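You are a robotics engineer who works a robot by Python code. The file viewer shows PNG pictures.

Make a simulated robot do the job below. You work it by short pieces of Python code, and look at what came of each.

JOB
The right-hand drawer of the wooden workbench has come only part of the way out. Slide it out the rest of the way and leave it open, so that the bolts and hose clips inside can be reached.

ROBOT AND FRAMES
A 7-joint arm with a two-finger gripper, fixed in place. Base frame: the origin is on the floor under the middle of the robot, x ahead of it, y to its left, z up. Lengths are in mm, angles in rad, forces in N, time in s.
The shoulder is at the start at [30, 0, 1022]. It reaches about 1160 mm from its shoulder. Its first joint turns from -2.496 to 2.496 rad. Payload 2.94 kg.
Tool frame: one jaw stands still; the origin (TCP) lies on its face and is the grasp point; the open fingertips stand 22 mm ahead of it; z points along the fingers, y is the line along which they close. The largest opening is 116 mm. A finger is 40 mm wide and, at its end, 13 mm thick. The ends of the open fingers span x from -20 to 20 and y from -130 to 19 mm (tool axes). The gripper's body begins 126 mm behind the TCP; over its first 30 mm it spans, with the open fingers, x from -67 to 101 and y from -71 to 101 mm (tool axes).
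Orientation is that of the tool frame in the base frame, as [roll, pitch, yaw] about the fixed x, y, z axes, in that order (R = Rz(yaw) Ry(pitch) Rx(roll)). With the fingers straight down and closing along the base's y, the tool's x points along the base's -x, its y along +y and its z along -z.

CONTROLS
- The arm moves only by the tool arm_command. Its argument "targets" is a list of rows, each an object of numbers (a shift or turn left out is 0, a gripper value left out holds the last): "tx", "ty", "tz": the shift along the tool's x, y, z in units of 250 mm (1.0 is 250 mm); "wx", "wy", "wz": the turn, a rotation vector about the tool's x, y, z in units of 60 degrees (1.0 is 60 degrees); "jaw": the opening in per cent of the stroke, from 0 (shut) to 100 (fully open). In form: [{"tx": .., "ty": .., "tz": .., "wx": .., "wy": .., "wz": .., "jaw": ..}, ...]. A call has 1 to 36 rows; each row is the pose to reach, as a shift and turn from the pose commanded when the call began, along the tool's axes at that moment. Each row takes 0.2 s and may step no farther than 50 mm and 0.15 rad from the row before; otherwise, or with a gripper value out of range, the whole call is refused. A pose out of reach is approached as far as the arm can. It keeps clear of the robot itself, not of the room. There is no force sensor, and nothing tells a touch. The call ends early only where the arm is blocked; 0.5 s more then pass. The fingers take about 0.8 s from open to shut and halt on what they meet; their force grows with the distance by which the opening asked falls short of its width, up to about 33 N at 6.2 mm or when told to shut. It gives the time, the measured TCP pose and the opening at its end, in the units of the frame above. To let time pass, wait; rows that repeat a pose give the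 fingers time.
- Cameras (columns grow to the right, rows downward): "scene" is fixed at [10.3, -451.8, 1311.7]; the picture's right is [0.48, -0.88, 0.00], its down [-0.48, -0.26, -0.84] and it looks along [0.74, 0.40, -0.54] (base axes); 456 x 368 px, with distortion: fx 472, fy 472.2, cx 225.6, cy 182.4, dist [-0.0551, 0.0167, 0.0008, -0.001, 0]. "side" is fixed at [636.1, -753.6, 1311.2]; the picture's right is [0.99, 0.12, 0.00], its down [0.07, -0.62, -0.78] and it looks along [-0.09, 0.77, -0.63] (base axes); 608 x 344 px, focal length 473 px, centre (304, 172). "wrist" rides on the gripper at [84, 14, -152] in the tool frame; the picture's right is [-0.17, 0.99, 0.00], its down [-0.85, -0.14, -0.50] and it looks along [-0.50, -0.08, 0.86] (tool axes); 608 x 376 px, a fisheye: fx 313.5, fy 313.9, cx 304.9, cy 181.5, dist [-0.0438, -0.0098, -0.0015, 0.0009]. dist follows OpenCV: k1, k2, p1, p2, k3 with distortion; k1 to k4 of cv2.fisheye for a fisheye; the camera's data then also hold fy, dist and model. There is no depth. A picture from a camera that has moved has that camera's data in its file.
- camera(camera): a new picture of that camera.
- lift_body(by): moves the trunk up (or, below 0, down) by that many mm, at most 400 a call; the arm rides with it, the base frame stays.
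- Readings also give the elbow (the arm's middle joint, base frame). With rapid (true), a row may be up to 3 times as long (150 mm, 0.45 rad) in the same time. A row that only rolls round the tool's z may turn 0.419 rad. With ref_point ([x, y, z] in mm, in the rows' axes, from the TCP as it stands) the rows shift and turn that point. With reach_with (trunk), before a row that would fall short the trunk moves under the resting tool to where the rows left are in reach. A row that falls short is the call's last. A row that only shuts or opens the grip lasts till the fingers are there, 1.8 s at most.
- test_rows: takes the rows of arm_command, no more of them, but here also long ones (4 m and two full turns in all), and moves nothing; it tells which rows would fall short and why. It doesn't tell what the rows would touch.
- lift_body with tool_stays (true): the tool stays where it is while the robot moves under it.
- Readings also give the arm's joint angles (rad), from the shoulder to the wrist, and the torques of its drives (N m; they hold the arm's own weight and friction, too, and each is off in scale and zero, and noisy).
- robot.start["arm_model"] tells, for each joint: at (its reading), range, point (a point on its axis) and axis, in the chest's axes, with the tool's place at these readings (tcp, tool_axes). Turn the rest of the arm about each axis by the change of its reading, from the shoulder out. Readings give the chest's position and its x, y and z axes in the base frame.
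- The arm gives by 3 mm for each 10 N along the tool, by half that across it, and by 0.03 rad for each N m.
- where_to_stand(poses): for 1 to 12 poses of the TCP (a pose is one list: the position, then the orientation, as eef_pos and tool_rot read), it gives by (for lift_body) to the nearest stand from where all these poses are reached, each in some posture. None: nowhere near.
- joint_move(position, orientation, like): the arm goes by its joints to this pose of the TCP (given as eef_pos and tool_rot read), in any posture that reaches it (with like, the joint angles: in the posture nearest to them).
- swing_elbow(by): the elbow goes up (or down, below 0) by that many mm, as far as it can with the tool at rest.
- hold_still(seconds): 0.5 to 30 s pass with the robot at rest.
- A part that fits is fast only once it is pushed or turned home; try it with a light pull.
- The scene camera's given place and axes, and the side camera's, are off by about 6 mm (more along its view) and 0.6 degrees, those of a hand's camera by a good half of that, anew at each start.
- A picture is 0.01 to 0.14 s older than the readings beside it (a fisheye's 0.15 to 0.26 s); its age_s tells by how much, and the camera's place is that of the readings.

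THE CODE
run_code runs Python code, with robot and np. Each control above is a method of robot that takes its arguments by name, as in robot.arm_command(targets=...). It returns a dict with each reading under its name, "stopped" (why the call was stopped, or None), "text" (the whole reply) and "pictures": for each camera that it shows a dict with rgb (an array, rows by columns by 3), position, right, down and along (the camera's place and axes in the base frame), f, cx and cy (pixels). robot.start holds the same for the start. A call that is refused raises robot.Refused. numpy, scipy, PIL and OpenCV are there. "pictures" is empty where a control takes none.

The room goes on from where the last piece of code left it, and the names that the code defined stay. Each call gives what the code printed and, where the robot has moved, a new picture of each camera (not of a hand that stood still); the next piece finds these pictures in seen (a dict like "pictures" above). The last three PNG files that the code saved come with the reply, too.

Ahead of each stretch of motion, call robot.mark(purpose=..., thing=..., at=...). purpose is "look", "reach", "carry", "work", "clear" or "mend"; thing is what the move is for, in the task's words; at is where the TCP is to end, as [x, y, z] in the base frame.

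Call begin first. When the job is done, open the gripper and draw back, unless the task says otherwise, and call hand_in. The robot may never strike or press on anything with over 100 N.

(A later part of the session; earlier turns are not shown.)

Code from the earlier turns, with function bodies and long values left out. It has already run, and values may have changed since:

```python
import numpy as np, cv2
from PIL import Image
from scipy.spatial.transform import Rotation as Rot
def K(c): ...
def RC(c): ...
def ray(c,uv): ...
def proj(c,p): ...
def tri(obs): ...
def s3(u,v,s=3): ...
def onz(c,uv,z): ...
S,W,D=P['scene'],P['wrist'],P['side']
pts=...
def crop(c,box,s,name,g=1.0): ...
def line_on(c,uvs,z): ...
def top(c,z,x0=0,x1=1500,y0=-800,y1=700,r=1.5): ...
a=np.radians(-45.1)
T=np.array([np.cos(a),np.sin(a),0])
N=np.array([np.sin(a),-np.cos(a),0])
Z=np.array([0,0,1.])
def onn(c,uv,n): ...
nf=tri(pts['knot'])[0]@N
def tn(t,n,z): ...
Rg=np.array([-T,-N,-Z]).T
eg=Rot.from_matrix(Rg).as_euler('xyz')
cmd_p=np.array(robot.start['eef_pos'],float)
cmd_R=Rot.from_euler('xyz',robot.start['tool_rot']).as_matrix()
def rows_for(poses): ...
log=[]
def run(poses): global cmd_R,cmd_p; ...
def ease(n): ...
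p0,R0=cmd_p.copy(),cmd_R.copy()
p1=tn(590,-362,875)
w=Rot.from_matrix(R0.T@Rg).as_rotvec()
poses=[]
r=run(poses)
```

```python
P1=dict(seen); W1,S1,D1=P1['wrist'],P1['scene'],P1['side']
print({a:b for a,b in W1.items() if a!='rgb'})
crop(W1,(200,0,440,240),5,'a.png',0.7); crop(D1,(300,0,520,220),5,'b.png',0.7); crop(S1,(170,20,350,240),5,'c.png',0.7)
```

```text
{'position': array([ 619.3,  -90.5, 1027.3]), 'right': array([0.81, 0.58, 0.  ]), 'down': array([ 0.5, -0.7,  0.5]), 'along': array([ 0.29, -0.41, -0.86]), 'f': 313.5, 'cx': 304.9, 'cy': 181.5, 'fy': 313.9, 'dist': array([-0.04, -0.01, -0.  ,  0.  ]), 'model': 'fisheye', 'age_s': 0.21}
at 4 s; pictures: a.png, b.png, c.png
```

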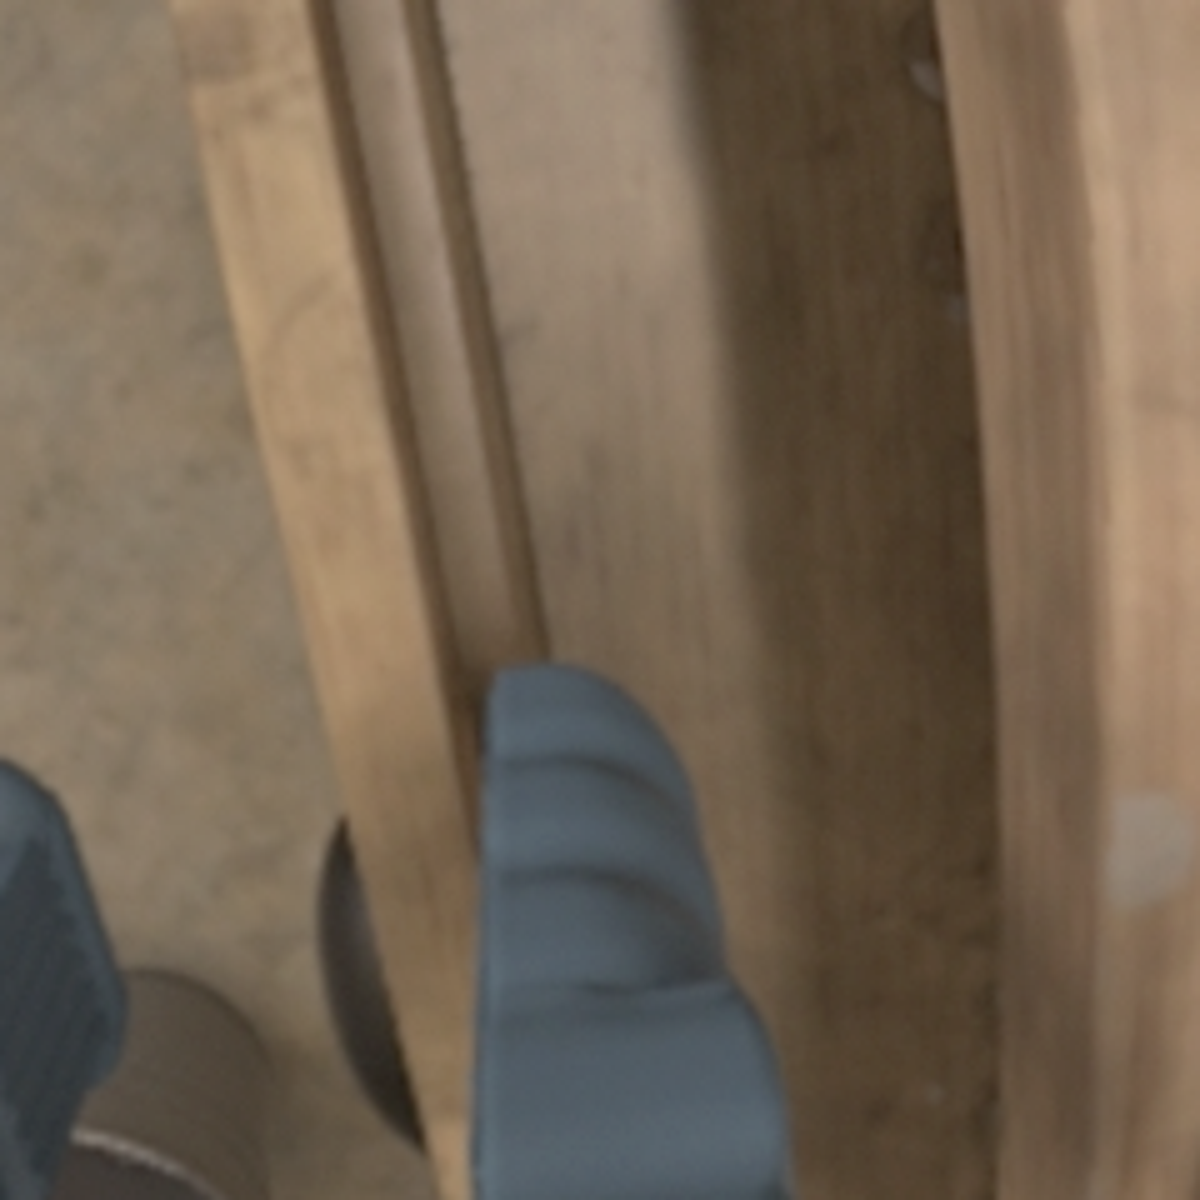

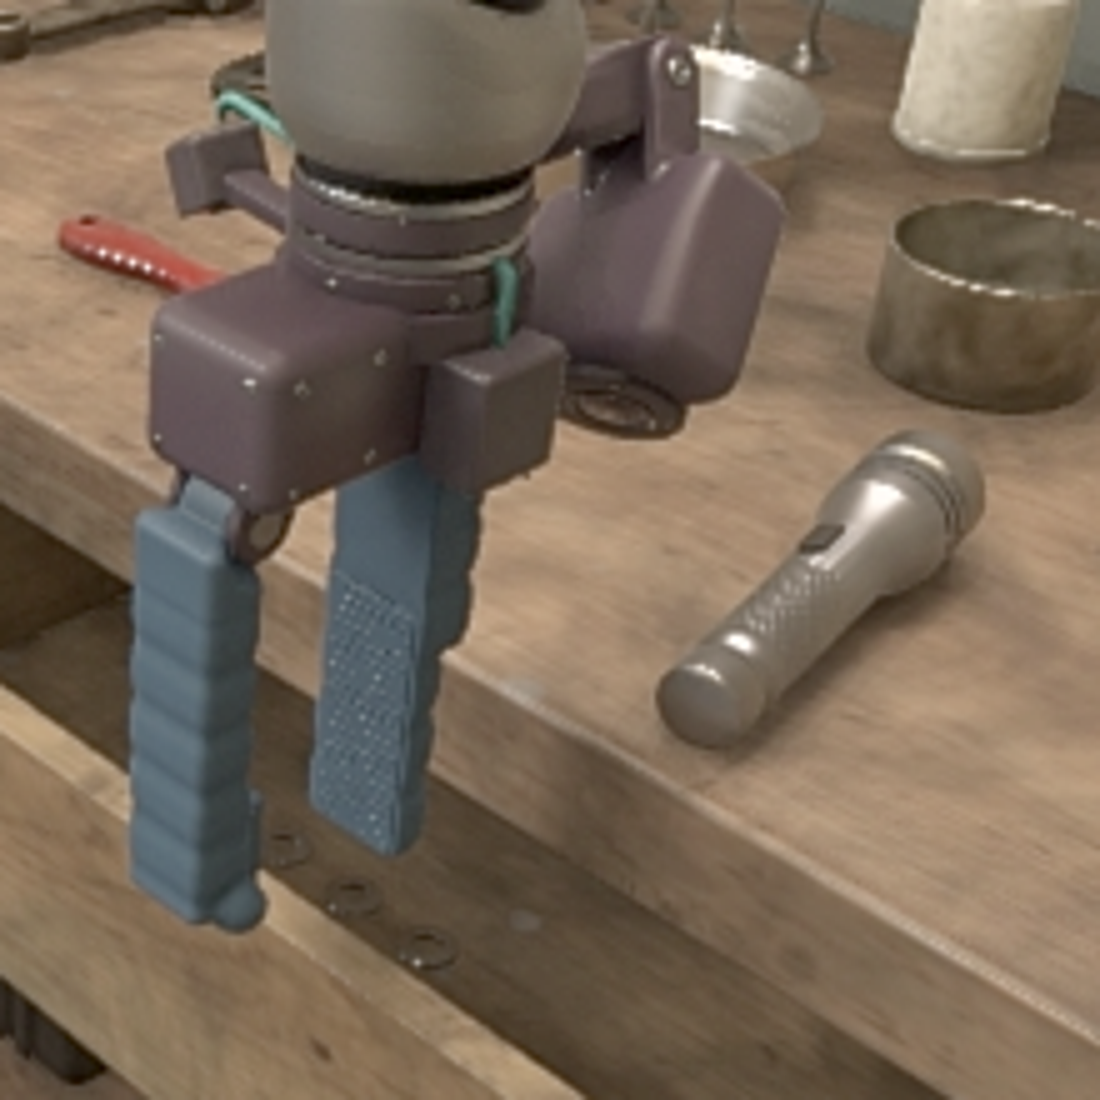

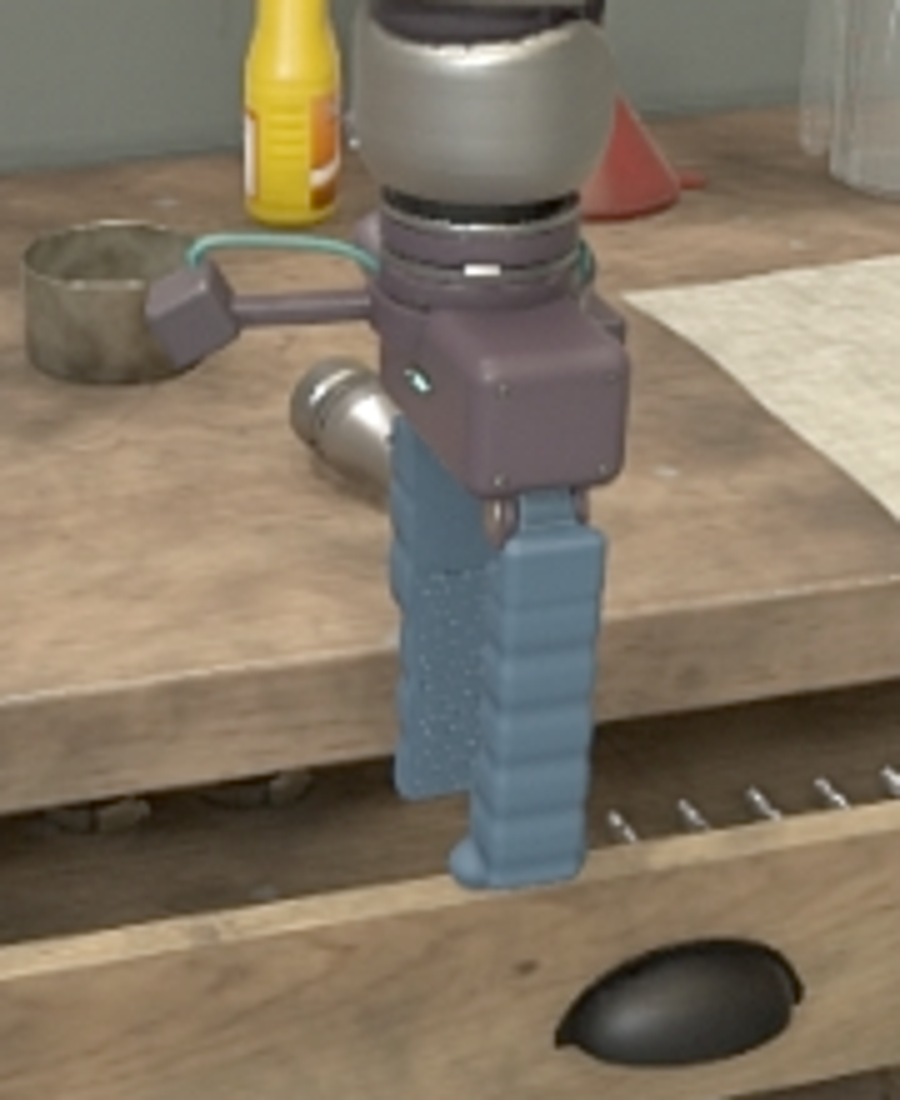

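```python
def c5(u,v,x0=200,y0=0,s=5): return (x0+(u+.5)/s-.5,y0+(v+.5)/s-.5)
def TN(p): return np.array([p@T,p@N,p[2]])
print('cam',TN(W1['position']),TN(W['position']))
L={'outer':[(170,0),(250,400),(345,820)],'inner':[(305,0),(385,400),(465,820)],'junction':[(335,0),(415,400),(455,640)],'wall inner':[(402,0),(478,400),(525,640)],'floor':[(435,0),(507,400),(548,640)],'bench low':[(935,0),(980,400),(1000,820)],'bench top':[(1065,0),(1100,400),(1108,820)]}
for k,l in L.items():
    for z in (880,826,810,800,790,725):
        print(k,z,np.array([onz(W1,c5(*uv),z)@N for uv in l]),end=' | ')
    print()
print('spot2',*[ (TN(p),e) for p,e in [tri(pts['spot2']+[(W1,c5(1145,850))])]])
print('fixed tip',[ (TN(p),e) for p,e in [tri([(S1,c5(400,797,170,20)),(D1,c5(313,805,300,0))])]])
crop(W,(270,40,410,160),8,'a.png',0.7); crop(D1,(235,85,335,165),10,'b.png',0.6); crop(S1,(60,180,140,260),12,'c.png',0.6)
```

```text
cam [ 501.25 -374.79 1027.3 ] [ 224.17 -316.19 1074.8 ]
outer 880 [-344.53 -344.2  -343.95] | outer 826 [-333.43 -332.99 -332.64] | outer 810 [-330.15 -329.67 -329.29] | outer 800 [-328.09 -327.59 -327.2 ] | outer 790 [-326.04 -325.51 -325.11] | outer 725 [-312.68 -312.01 -311.5 ] | 
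inner 880 [-356.82 -356.97 -356.5 ] | inner 826 [-350.22 -350.44 -349.8 ] | inner 810 [-348.27 -348.51 -347.81] | inner 800 [-347.05 -347.3  -346.57] | inner 790 [-345.83 -346.09 -345.33] | inner 725 [-337.9  -338.22 -337.26] | 
junction 880 [-359.51 -359.78 -359.14] | junction 826 [-353.9  -354.28 -353.41] | junction 810 [-352.24 -352.65 -351.71] | junction 800 [-351.21 -351.63 -350.64] | junction 790 [-350.17 -350.61 -349.58] | junction 725 [-343.42 -343.99 -342.67] | 
wall inner 880 [-365.49 -365.67 -366.04] | wall inner 826 [-362.08 -362.33 -362.83] | wall inner 810 [-361.07 -361.34 -361.88] | wall inner 800 [-360.44 -360.72 -361.29] | wall inner 790 [-359.81 -360.1  -360.69] | wall inner 725 [-355.7  -356.07 -356.83] | 
floor 880 [-368.43 -368.38 -368.31] | floor 826 [-366.1  -366.03 -365.93] | floor 810 [-365.41 -365.33 -365.23] | floor 800 [-364.97 -364.89 -364.79] | floor 790 [-364.54 -364.46 -364.35] | floor 725 [-361.73 -361.63 -361.48] | 
bench low 880 [-414.25 -414.1  -413.95] | bench low 826 [-428.71 -428.51 -428.3 ] | bench low 810 [-432.99 -432.78 -432.56] | bench low 800 [-435.67 -435.45 -435.21] | bench low 790 [-438.35 -438.12 -437.87] | bench low 725 [-455.76 -455.47 -455.15] | 
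bench top 880 [-427.34 -426.84 -426.78] | bench top 826 [-446.6  -445.92 -445.84] | bench top 810 [-452.31 -451.58 -451.48] | bench top 800 [-455.88 -455.11 -455.01] | bench top 790 [-459.44 -458.65 -458.54] | bench top 725 [-482.63 -481.61 -481.48] | 
spot2 (array([ 590.75, -432.32,  878.7 ]), array([1.37, 0.83, 0.75, 0.34]))
fixed tip [(array([ 568.28, -364.06,  852.27]), array([1.53, 1.53]))]
at 4 s; pictures: a.png, b.png, c.png
```

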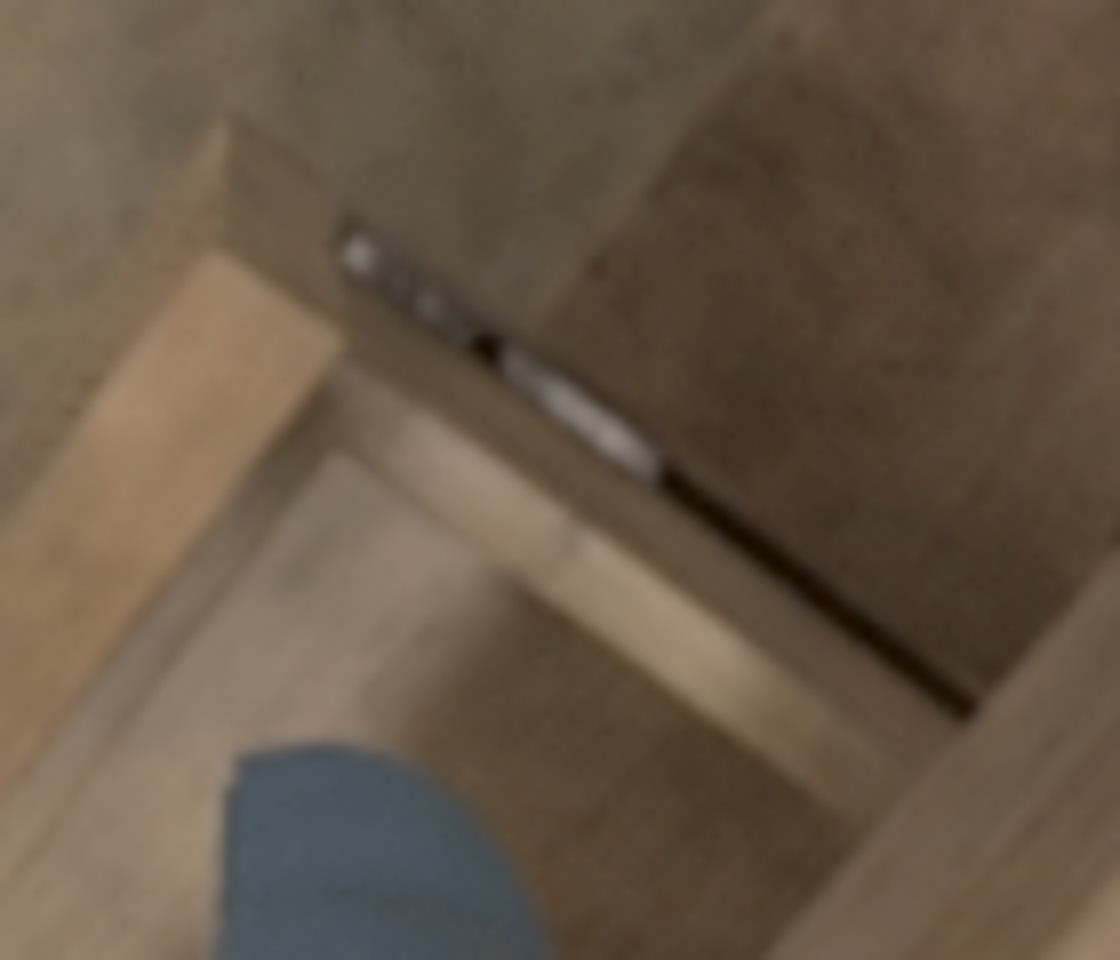

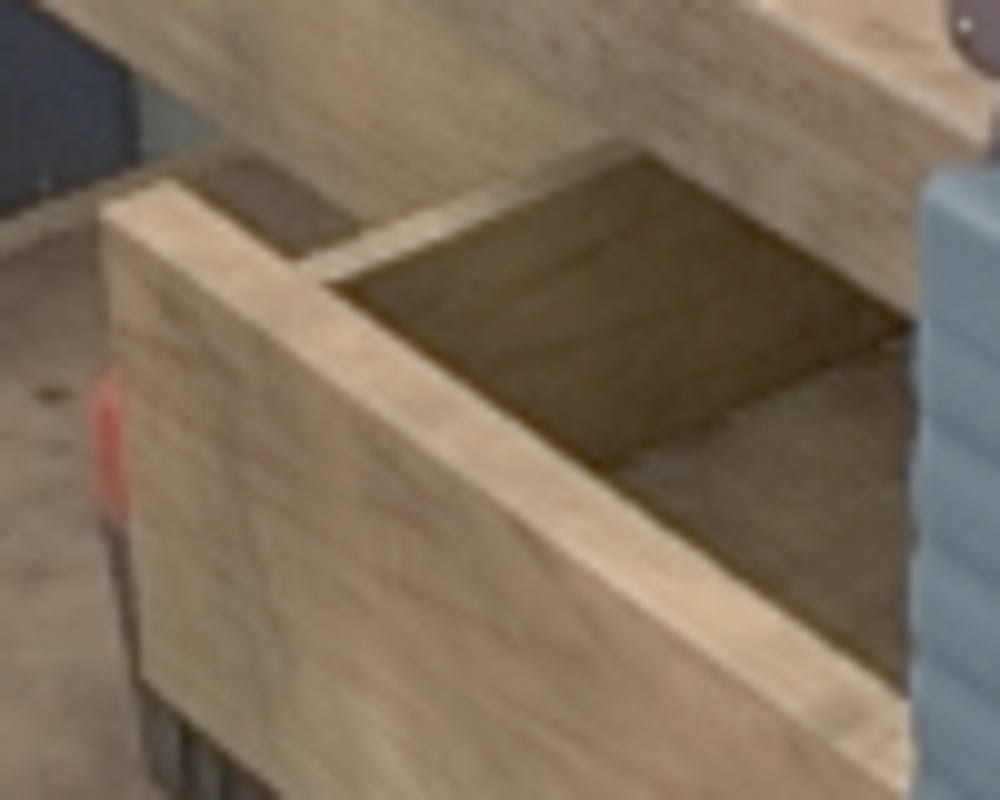

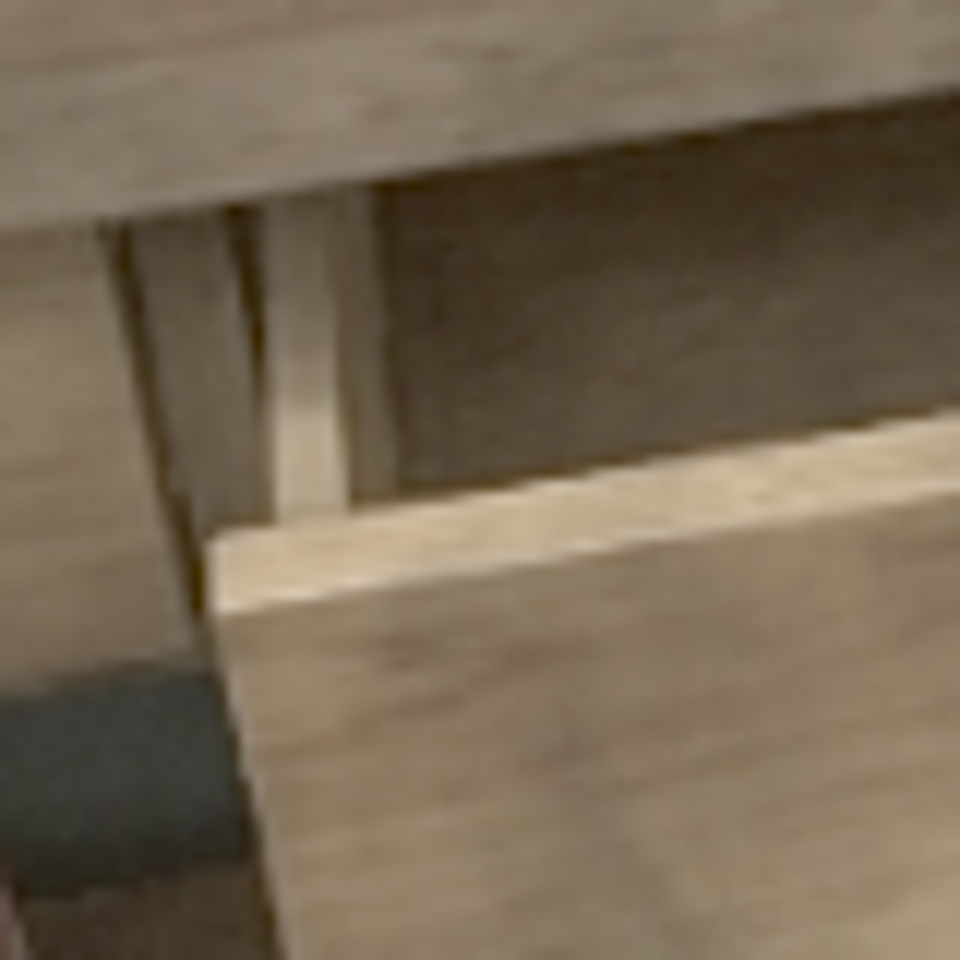

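```python
pg=tn(590,-363,796)
path=[(-365,870,45),(-371,856,45),(-373,836,45),(-373,815,45),(-372,801,45),(-368,796,42),(-364,796,38),(-363,796,33)]
poses=[(tn(590,n,z),Rg,j) for n,z,j in path]+[(pg,Rg,0)]
robot.mark(purpose='reach',thing='right-hand drawer of the workbench',at=[float(x) for x in pg])
r=run(poses); print(r['text'])
```

```text
t 6.2 stopped None tnz [ 589.38 -362.5   796.9 ] err [-0.62  0.5   0.9 ] rot mrad [0.6  4.   1.55] open 27.5 tq [3.51, -20.71, 0.44, -1.22, -1.0, 3.14, 0.06]
time: 6.2
eef_pos: [672.8, -161.6, 796.9]
tool_rot: [3.141, 0.004, 2.356]
opening: 27.5
joint angles: [0.077, 0.436, 0.126, 0.188, -0.073, 0.356, 0.501]
joint torques: [3.51, -20.71, 0.44, -1.22, -1.0, 3.14, 0.06]
elbow: [494.5, -110.9, 1238.0]
joints allow a turn about the tool's z of: [2.618, -3.665]
trunk travel left (down, up): [-200.0, 290.0]
chest position: [3.2, 0.1, 1106.4]
chest axes: [[1.0, 0.0001, -0.0028], [-0.0001, 1.0, 0.0005], [0.0028, -0.0005, 1.0]]
at 6 s; pictures: scene, wrist, side
```

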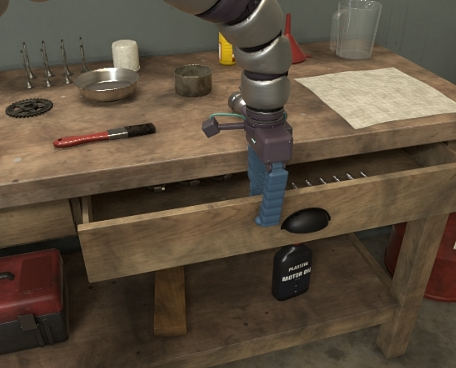

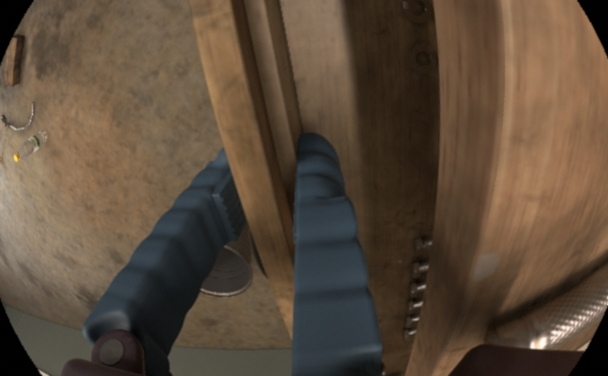

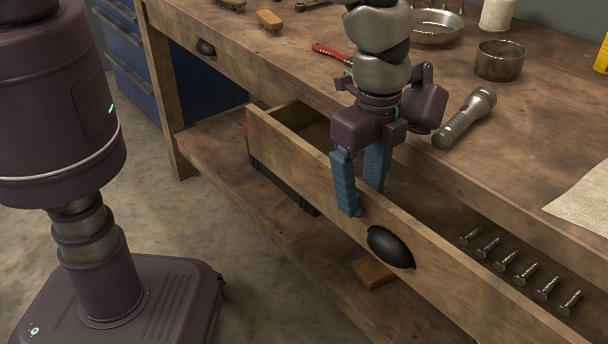

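```python
P2=dict(seen)
print('hose clips',[TN(onz(S,s3(*uv),730)) for uv in [(480,568),(570,548),(660,535)]])
print('washers',[TN(onz(D,s3(*uv),724)) for uv in [(1028,482),(1155,568)]])
# closed left drawer's lower edge
for z in (700,705): print('left drawer low edge',z,[TN(onz(S,s3(*uv),z)) for uv in [(0,745),(225,705)]],[TN(onz(D,s3(*uv),z)) for uv in [(450,72),(700,225)]])
print('shelf/legs',TN(onz(S,s3(1167,1075),0)),TN(onz(D,s3(541,545),0)))
print('bucket',TN(onz(W,s3(345,515),0)))
crop(P2['scene'],(0,130,456,368),3,'a.png',0.6)
```

```text
hose clips [array([ 428.22, -563.59,  730.  ]), array([ 498.  , -571.63,  730.  ]), array([ 568.11, -570.36,  730.  ])]
washers [array([ 428.43, -454.65,  724.  ]), array([ 544.85, -457.99,  724.  ])]
left drawer low edge 700 [array([  93.34, -488.68,  700.  ]), array([ 238.49, -490.69,  700.  ])] [array([-564.02, -472.49,  700.  ]), array([ -73.08, -499.36,  700.  ])]
left drawer low edge 705 [array([  95.25, -482.14,  705.  ]), array([ 239.22, -484.13,  705.  ])] [array([-551.36, -467.95,  705.  ]), array([ -64.44, -494.61,  705.  ])]
shelf/legs [1108.6  -467.49    0.  ] [-577.28 -465.18    0.  ]
bucket [1191.5    55.05    0.  ]
at 6 s; pictures: a.png
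```

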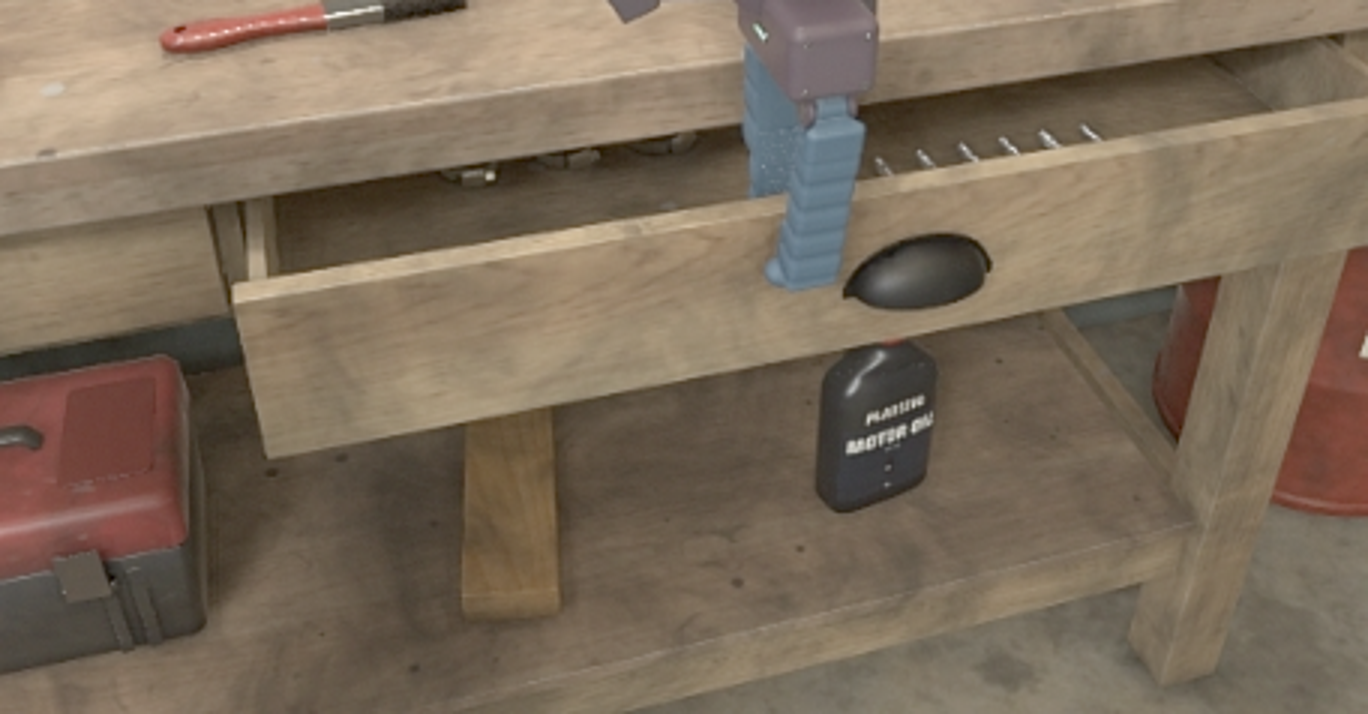

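```python
def pull(d,nrows):
    p0=cmd_p.copy(); p1=p0+d*N
    return run([(p0+(p1-p0)*s,Rg,0) for s in ease(nrows)])
robot.mark(purpose='work',thing='right-hand drawer of the workbench',at=[float(x) for x in cmd_p+130*N])
r=pull(130,13); print(r['text'])
```

```text
t 9.2 stopped None tnz [ 589.32 -233.1   796.3 ] err [-0.68 -0.1   0.3 ] rot mrad [0.61 6.   4.55] open 27.5 tq [4.92, -21.76, -0.25, -6.04, -1.42, 0.45, -0.01]
time: 9.2
eef_pos: [581.1, -252.9, 796.3]
tool_rot: [3.141, 0.006, 2.359]
opening: 27.5
joint angles: [0.218, 0.379, 0.183, 0.286, -0.206, 0.278, 0.37]
joint torques: [4.92, -21.76, -0.25, -6.04, -1.42, 0.45, -0.01]
elbow: [440.1, -188.5, 1273.3]
joints allow a turn about the tool's z of: [2.618, -3.316]
trunk travel left (down, up): [-200.0, 290.0]
chest position: [2.7, -0.0, 1106.5]
chest axes: [[1.0, 0.0001, -0.0024], [-0.0001, 1.0, 0.0006], [0.0024, -0.0006, 1.0]]
at 9 s; pictures: scene, wrist, side
```

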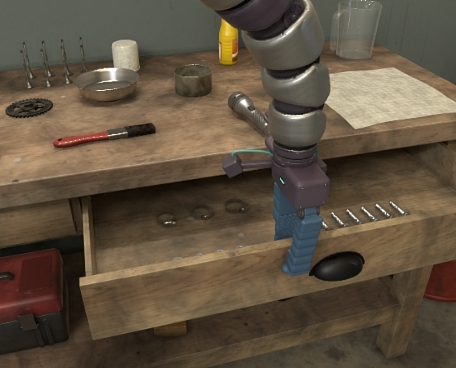

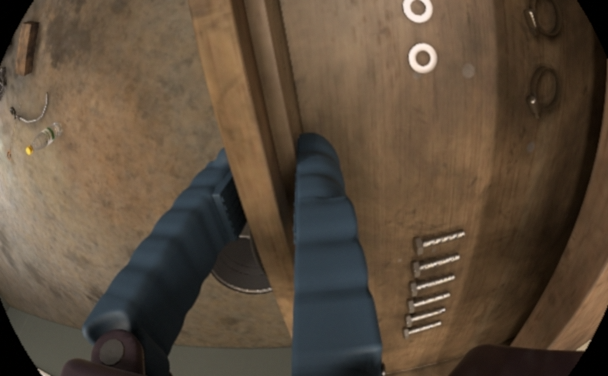

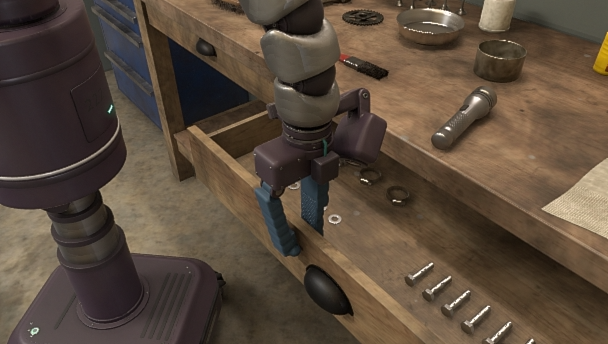

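```python
P3=dict(seen)
crop(P3['scene'],(40,150,280,350),5,'a.png',0.55); crop(P3['wrist'],(380,0,608,376),3,'b.png',0.55); crop(P3['side'],(160,80,608,344),3,'c.png',0.55)
print(TN(onz(P3['wrist'],(603,100),724)),TN(onz(P3['scene'],(150,188),724)))
```

```text
[ 583.8  -580.62  724.  ] [ 409.02 -582.67  724.  ]
at 9 s; pictures: a.png, b.png, c.png
```

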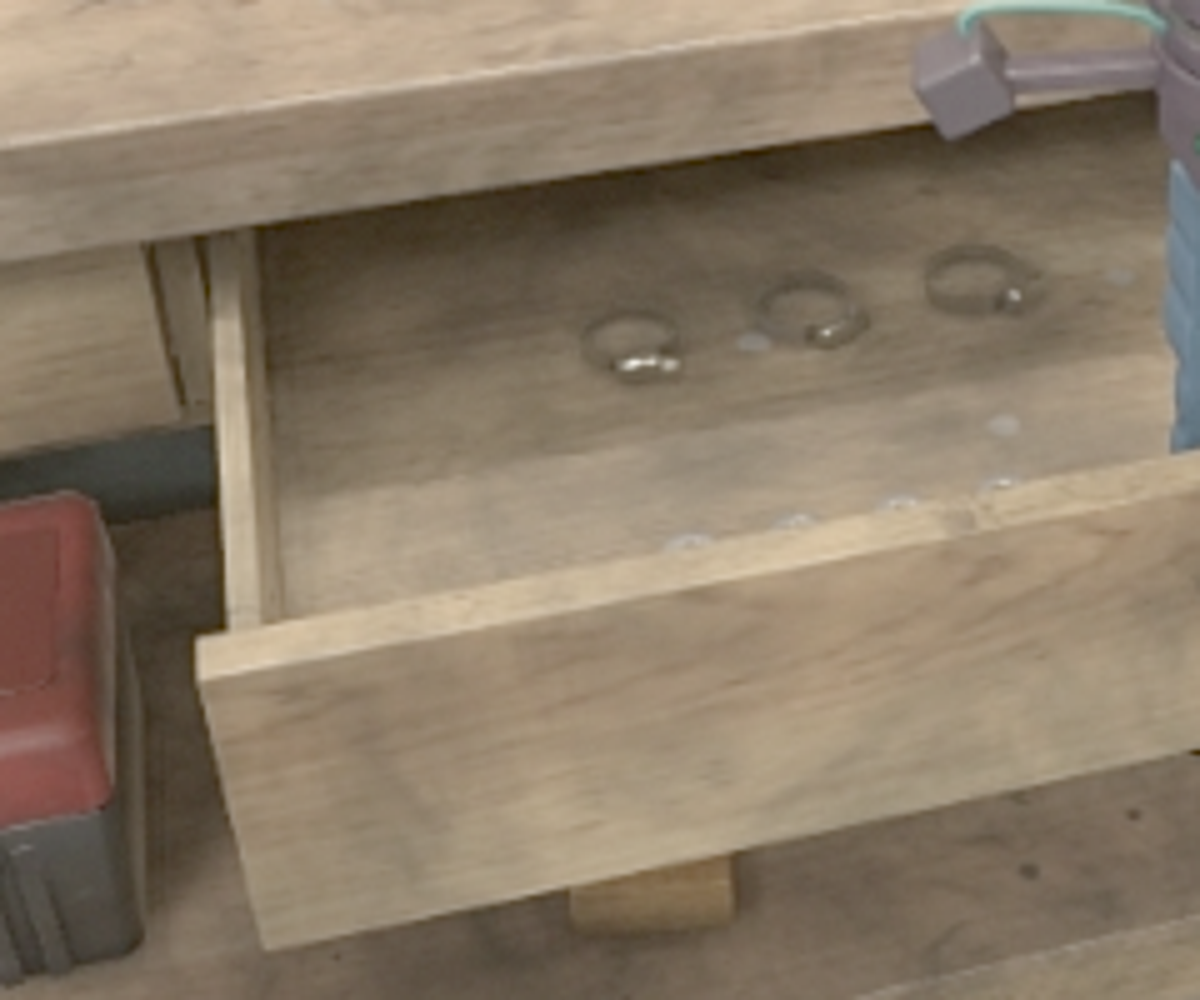

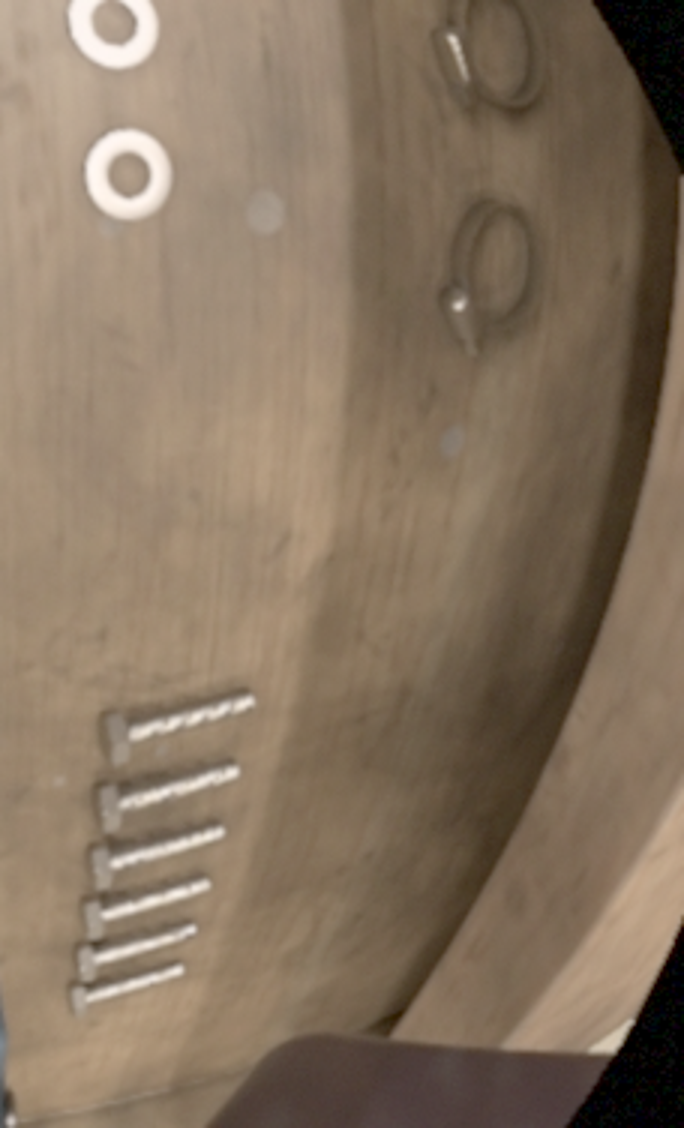

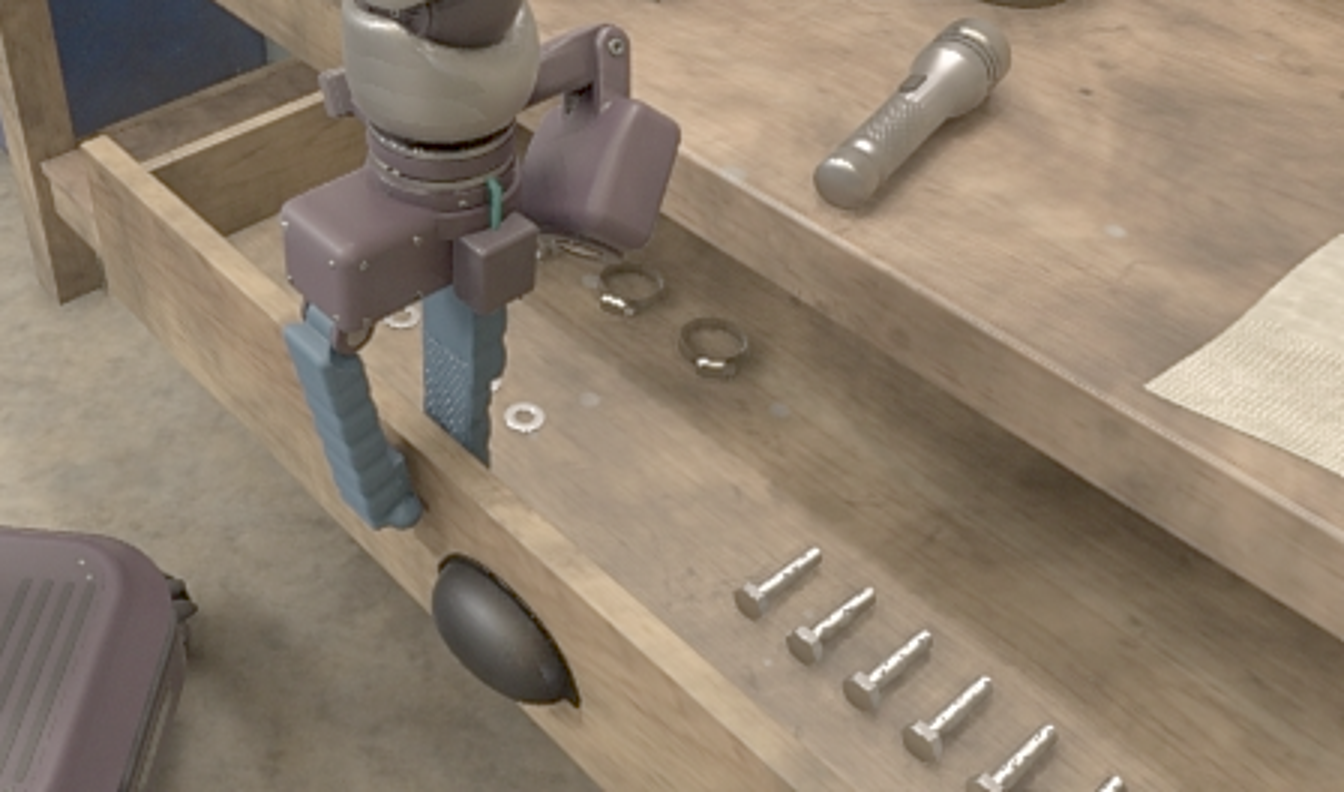

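```python
def feel(nmax,step=10):
    for i in range(nmax):
        r=run([(cmd_p+step*N,Rg,0)])
        lag=(cmd_p-np.array(r['eef_pos']))@N
        if r['stopped'] or lag>2.2 or abs(r['opening']-27.5)>2: print('halt, lag',lag); break
    return r
robot.mark(purpose='work',thing='right-hand drawer of the workbench',at=[float(x) for x in cmd_p+100*N])
r=feel(10)
```

```text
t 9.7 stopped None tnz [ 588.56 -221.43  795.9 ] err [-1.44  1.57 -0.1 ] rot mrad [ 0.59  5.   -0.45] open 27.5 tq [3.49, -23.67, -1.98, -6.12, -1.01, 0.55, 0.05]
t 10.3 stopped None tnz [ 589.   -212.24  795.2 ] err [-1.    0.76 -0.8 ] rot mrad [ 0.59  5.   -0.45] open 27.5 tq [3.73, -19.06, -1.41, -1.3, -1.26, 2.12, 0.13]
t 10.9 stopped None tnz [ 589.87 -202.2   796.4 ] err [-0.13  0.8   0.4 ] rot mrad [ 0.59  3.   -0.45] open 27.5 tq [3.69, -16.02, -1.36, -2.53, -1.1, 1.54, 0.02]
t 11.5 stopped None tnz [ 589.11 -194.49  797.  ] err [-0.89 -1.49  1.  ] rot mrad [ 0.59  3.   -0.45] open 27.5 tq [2.95, -16.52, -2.55, -0.95, -1.15, 2.22, 0.01]
t 12.0 stopped None tnz [ 589.27 -182.9   797.  ] err [-0.73  0.1   1.  ] rot mrad [ 0.59  3.   -0.45] open 27.5 tq [3.77, -19.94, -2.27, -1.54, -0.79, 2.84, -0.19]
t 12.6 stopped None tnz [ 588.79 -173.49  796.6 ] err [-1.21 -0.49  0.6 ] rot mrad [ 0.59  3.   -0.45] open 27.5 tq [3.29, -20.39, -2.97, -4.43, -1.12, 2.01, 0.11]
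t 13.2 stopped None tnz [ 588.67 -162.18  796.8 ] err [-1.33  0.82  0.8 ] rot mrad [ 0.59  3.   -0.45] open 27.5 tq [3.82, -17.45, -0.56, -1.07, -1.2, 3.15, -0.21]
t 13.8 stopped None tnz [ 589.74 -152.63  796.8 ] err [-0.26  0.37  0.8 ] rot mrad [ 0.59  3.   -0.45] open 27.5 tq [3.81, -24.11, -2.05, -5.62, -1.33, 0.32, 0.0]
t 14.4 stopped None tnz [ 588.77 -143.3   796.6 ] err [-1.23 -0.3   0.6 ] rot mrad [ 0.59  3.   -0.45] open 27.5 tq [3.75, -17.12, -2.03, -1.66, -1.02, 2.13, 0.06]
t 15.0 stopped None tnz [ 590.27 -133.05  798.8 ] err [ 0.27 -0.05  2.8 ] rot mrad [ 0.59  3.   -0.45] open 27.5 tq [4.31, -19.23, -1.85, -10.95, -1.13, -3.82, -0.08]
at 15 s; pictures: scene, wrist, side
```

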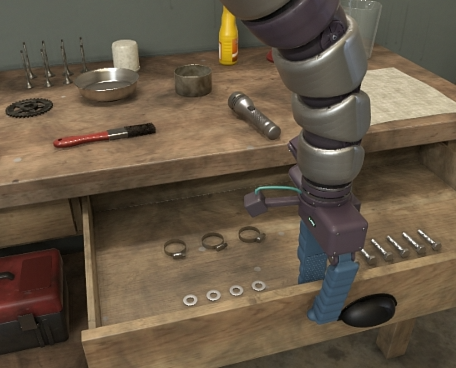

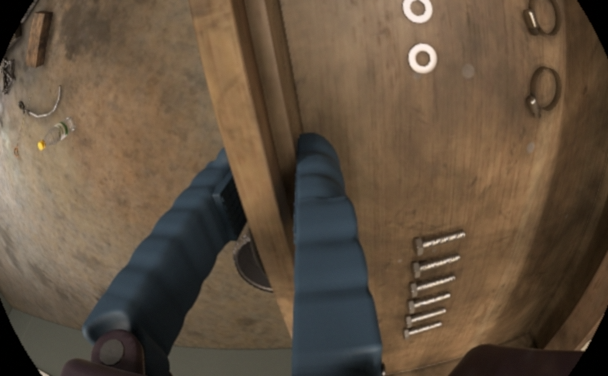

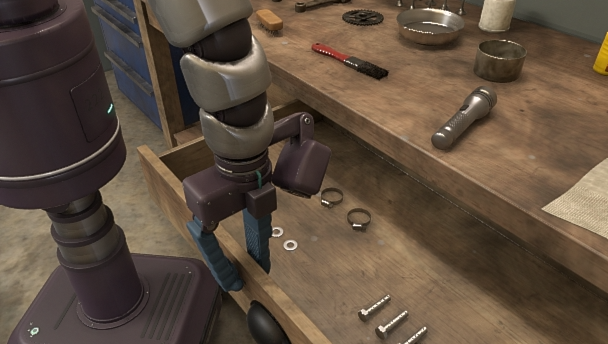

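```python
P4=dict(seen)
crop(P4['scene'],(40,150,340,368),4,'a.png',0.55); crop(P4['wrist'],(380,0,608,376),3,'b.png',0.55); crop(P4['side'],(260,80,608,344),4,'c.png',0.55)
print(TN(onz(P4['side'],(400,170),724)),TN(onz(P4['side'],(480,222),724)),TN(onz(P4['scene'],(150,199),724)))
print(log[-1]['text'])
```

```text
[ 523.11 -523.74  724.  ] [ 710.15 -525.4   724.  ] [ 402.63 -539.73  724.  ]
time: 15.0
eef_pos: [510.9, -324.2, 798.8]
tool_rot: [3.141, 0.003, 2.354]
opening: 27.5
joint angles: [0.349, 0.356, 0.227, 0.323, -0.312, 0.253, 0.26]
joint torques: [4.31, -19.23, -1.85, -10.95, -1.13, -3.82, -0.08]
elbow: [388.0, -252.1, 1279.9]
joints allow a turn about the tool's z of: [2.793, -3.142]
trunk travel left (down, up): [-200.0, 290.0]
chest position: [2.2, -0.5, 1105.4]
chest axes: [[1.0, 0.0001, -0.0018], [-0.0001, 1.0, 0.0009], [0.0018, -0.0009, 1.0]]
at 15 s; pictures: a.png, b.png, c.png
```

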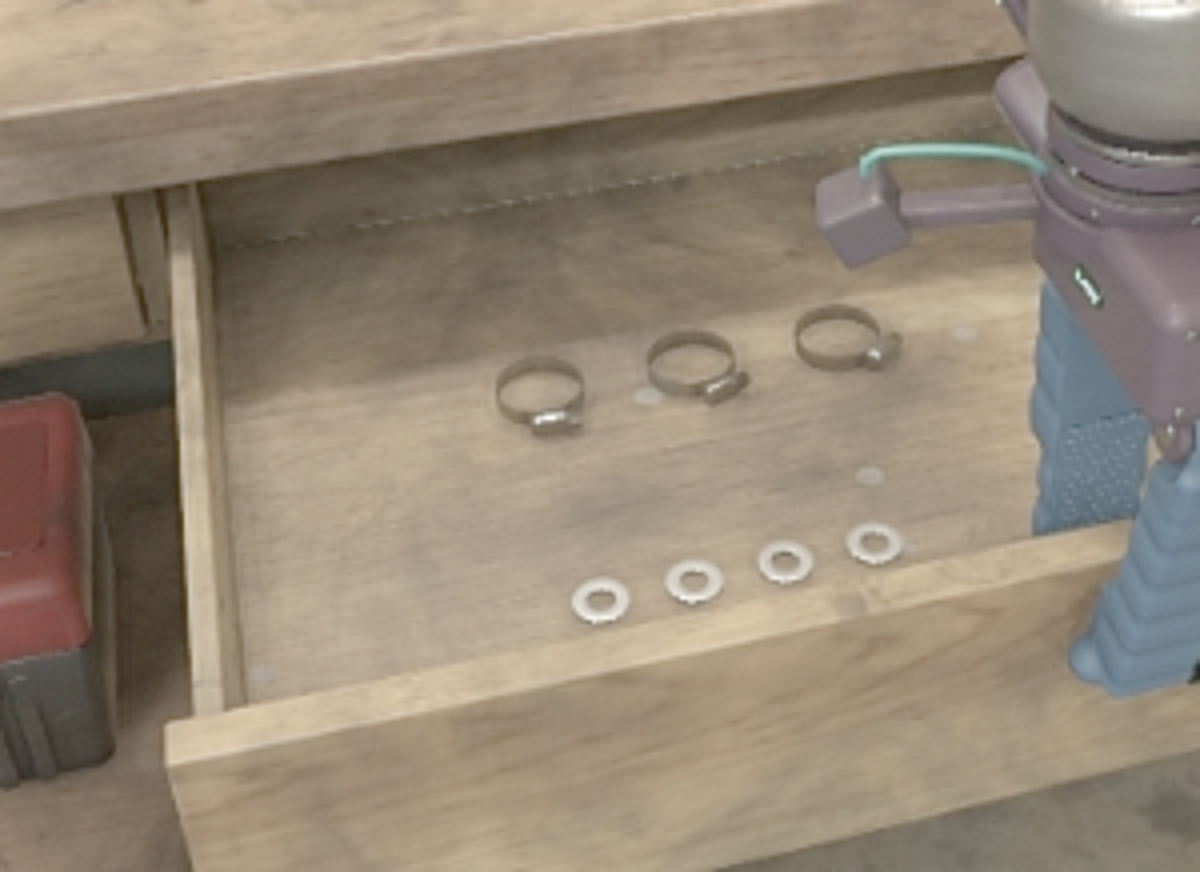

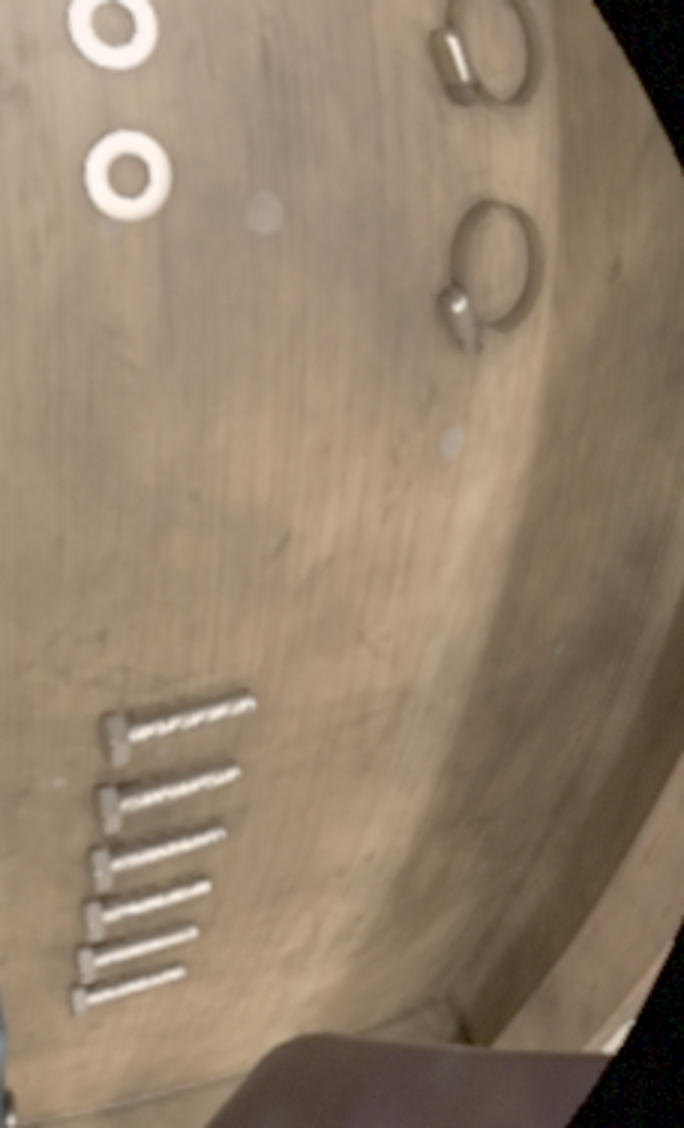

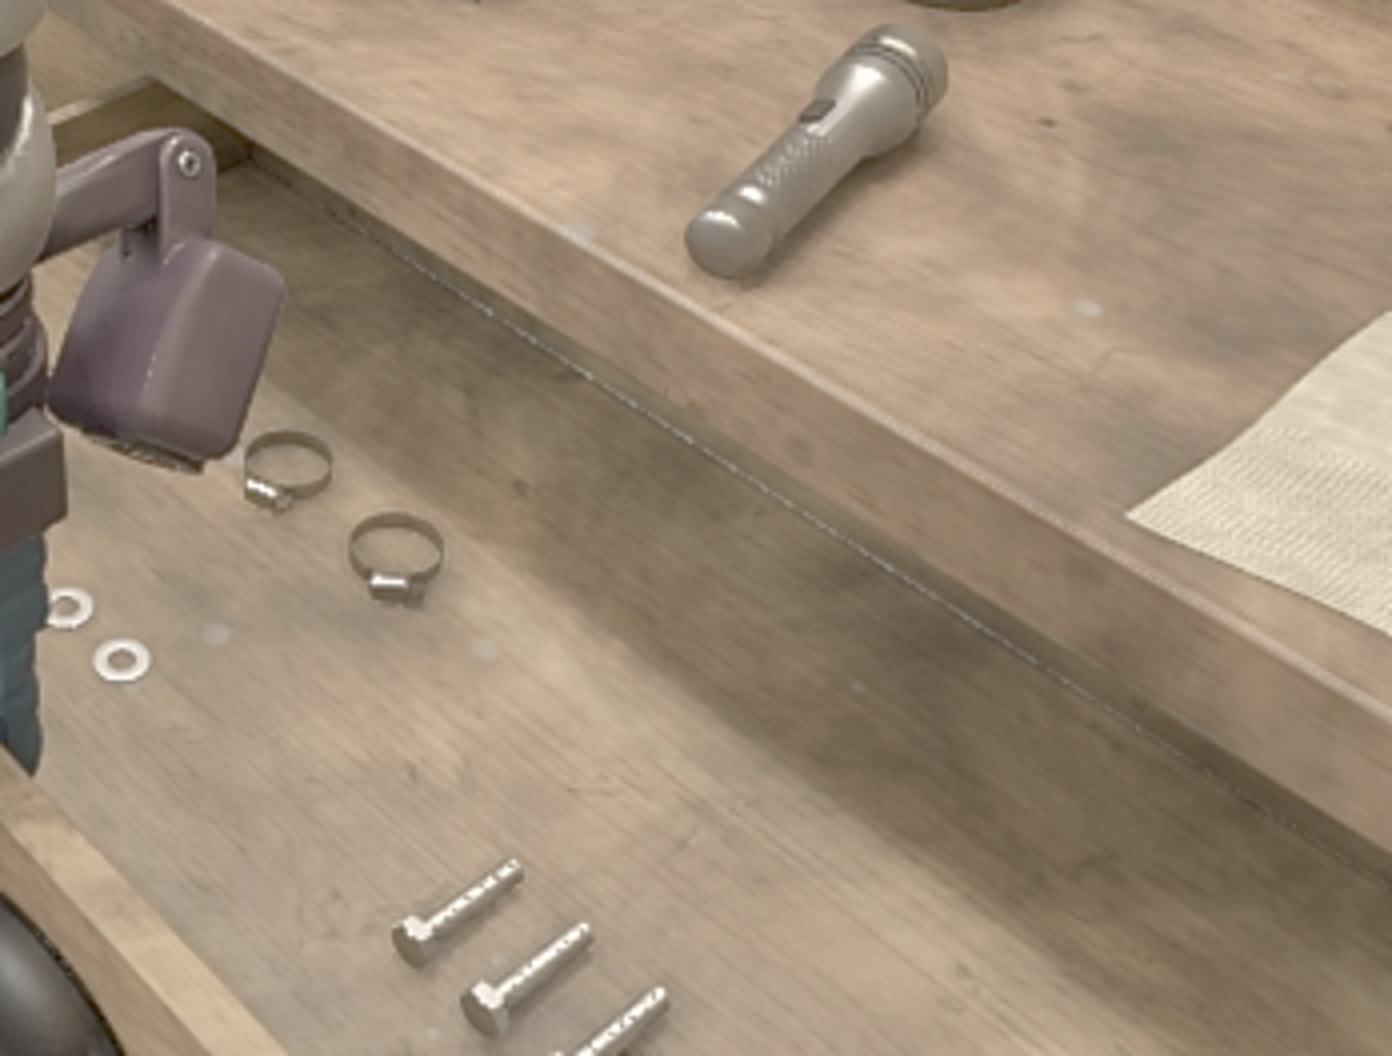

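```python
robot.mark(purpose='work',thing='right-hand drawer of the workbench',at=[float(x) for x in cmd_p+5*N])
for i in range(6):
    r=run([(cmd_p+5*N,Rg,0)])
    lag=(cmd_p-np.array(r['eef_pos']))@N
    if r['stopped'] or lag>2.2 or r['joint torques'][5]<-6: print('halt',lag); break
def wash(c): return c
print(TN(onz(r['pictures']['side'],(290.5,244.5),724)))
```

```text
t 15.6 stopped None tnz [ 588.66 -128.45  798.6 ] err [-1.34 -0.45  2.6 ] rot mrad [0.59 1.   1.55] open 27.5 tq [5.42, -21.79, -1.96, -13.55, -1.88, -2.73, -0.11]
t 16.0 stopped None tnz [ 588.58 -128.38  798.7 ] err [-1.42 -5.38  2.7 ] rot mrad [0.59 1.   1.55] open 27.5 tq [10.62, -13.79, 1.8, -9.98, -4.32, 2.68, -0.12]
halt 5.377400311247958
Traceback (most recent call last):
  File "code14", line 8, in <module>
    print(TN(onz(r['pictures']['side'],(290.5,244.5),724)))
                 ~~~~~~~~~~~~~^^^^^^^^
KeyError: 'side'
at 16 s; pictures: scene, wrist, side
```

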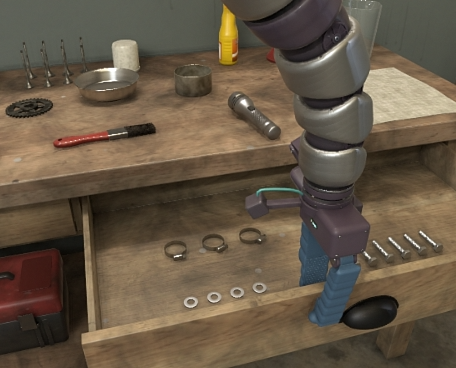

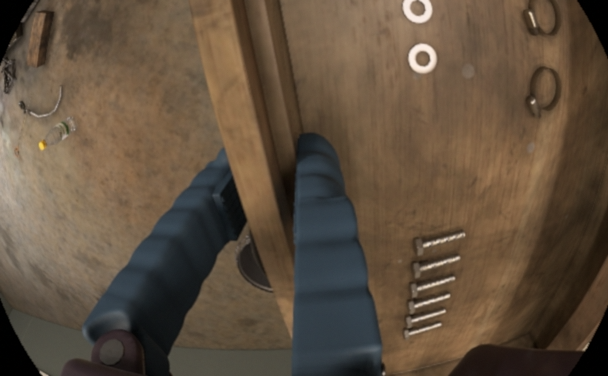

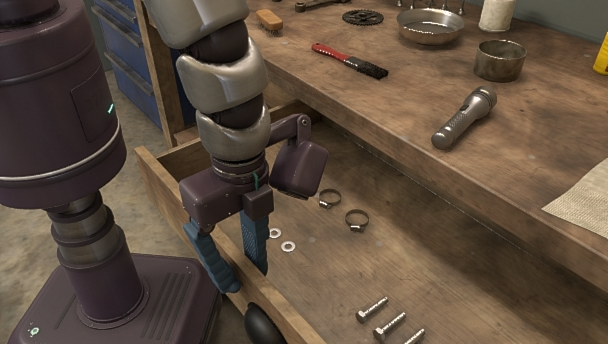

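```python
P5=dict(seen)
robot.mark(purpose='work',thing='right-hand drawer of the workbench',at=[float(x) for x in cmd_p+3*N])
r=run([(cmd_p+3*N,Rg,0)])
```

```text
t 16.4 stopped None tnz [ 588.66 -128.31  798.7 ] err [-1.34 -8.31  2.7 ] rot mrad [0.59 3.   1.55] open 27.3 tq [14.06, -15.78, 2.99, -11.24, -6.74, 5.73, -0.43]
at 16 s; pictures: scene, wrist, side
```

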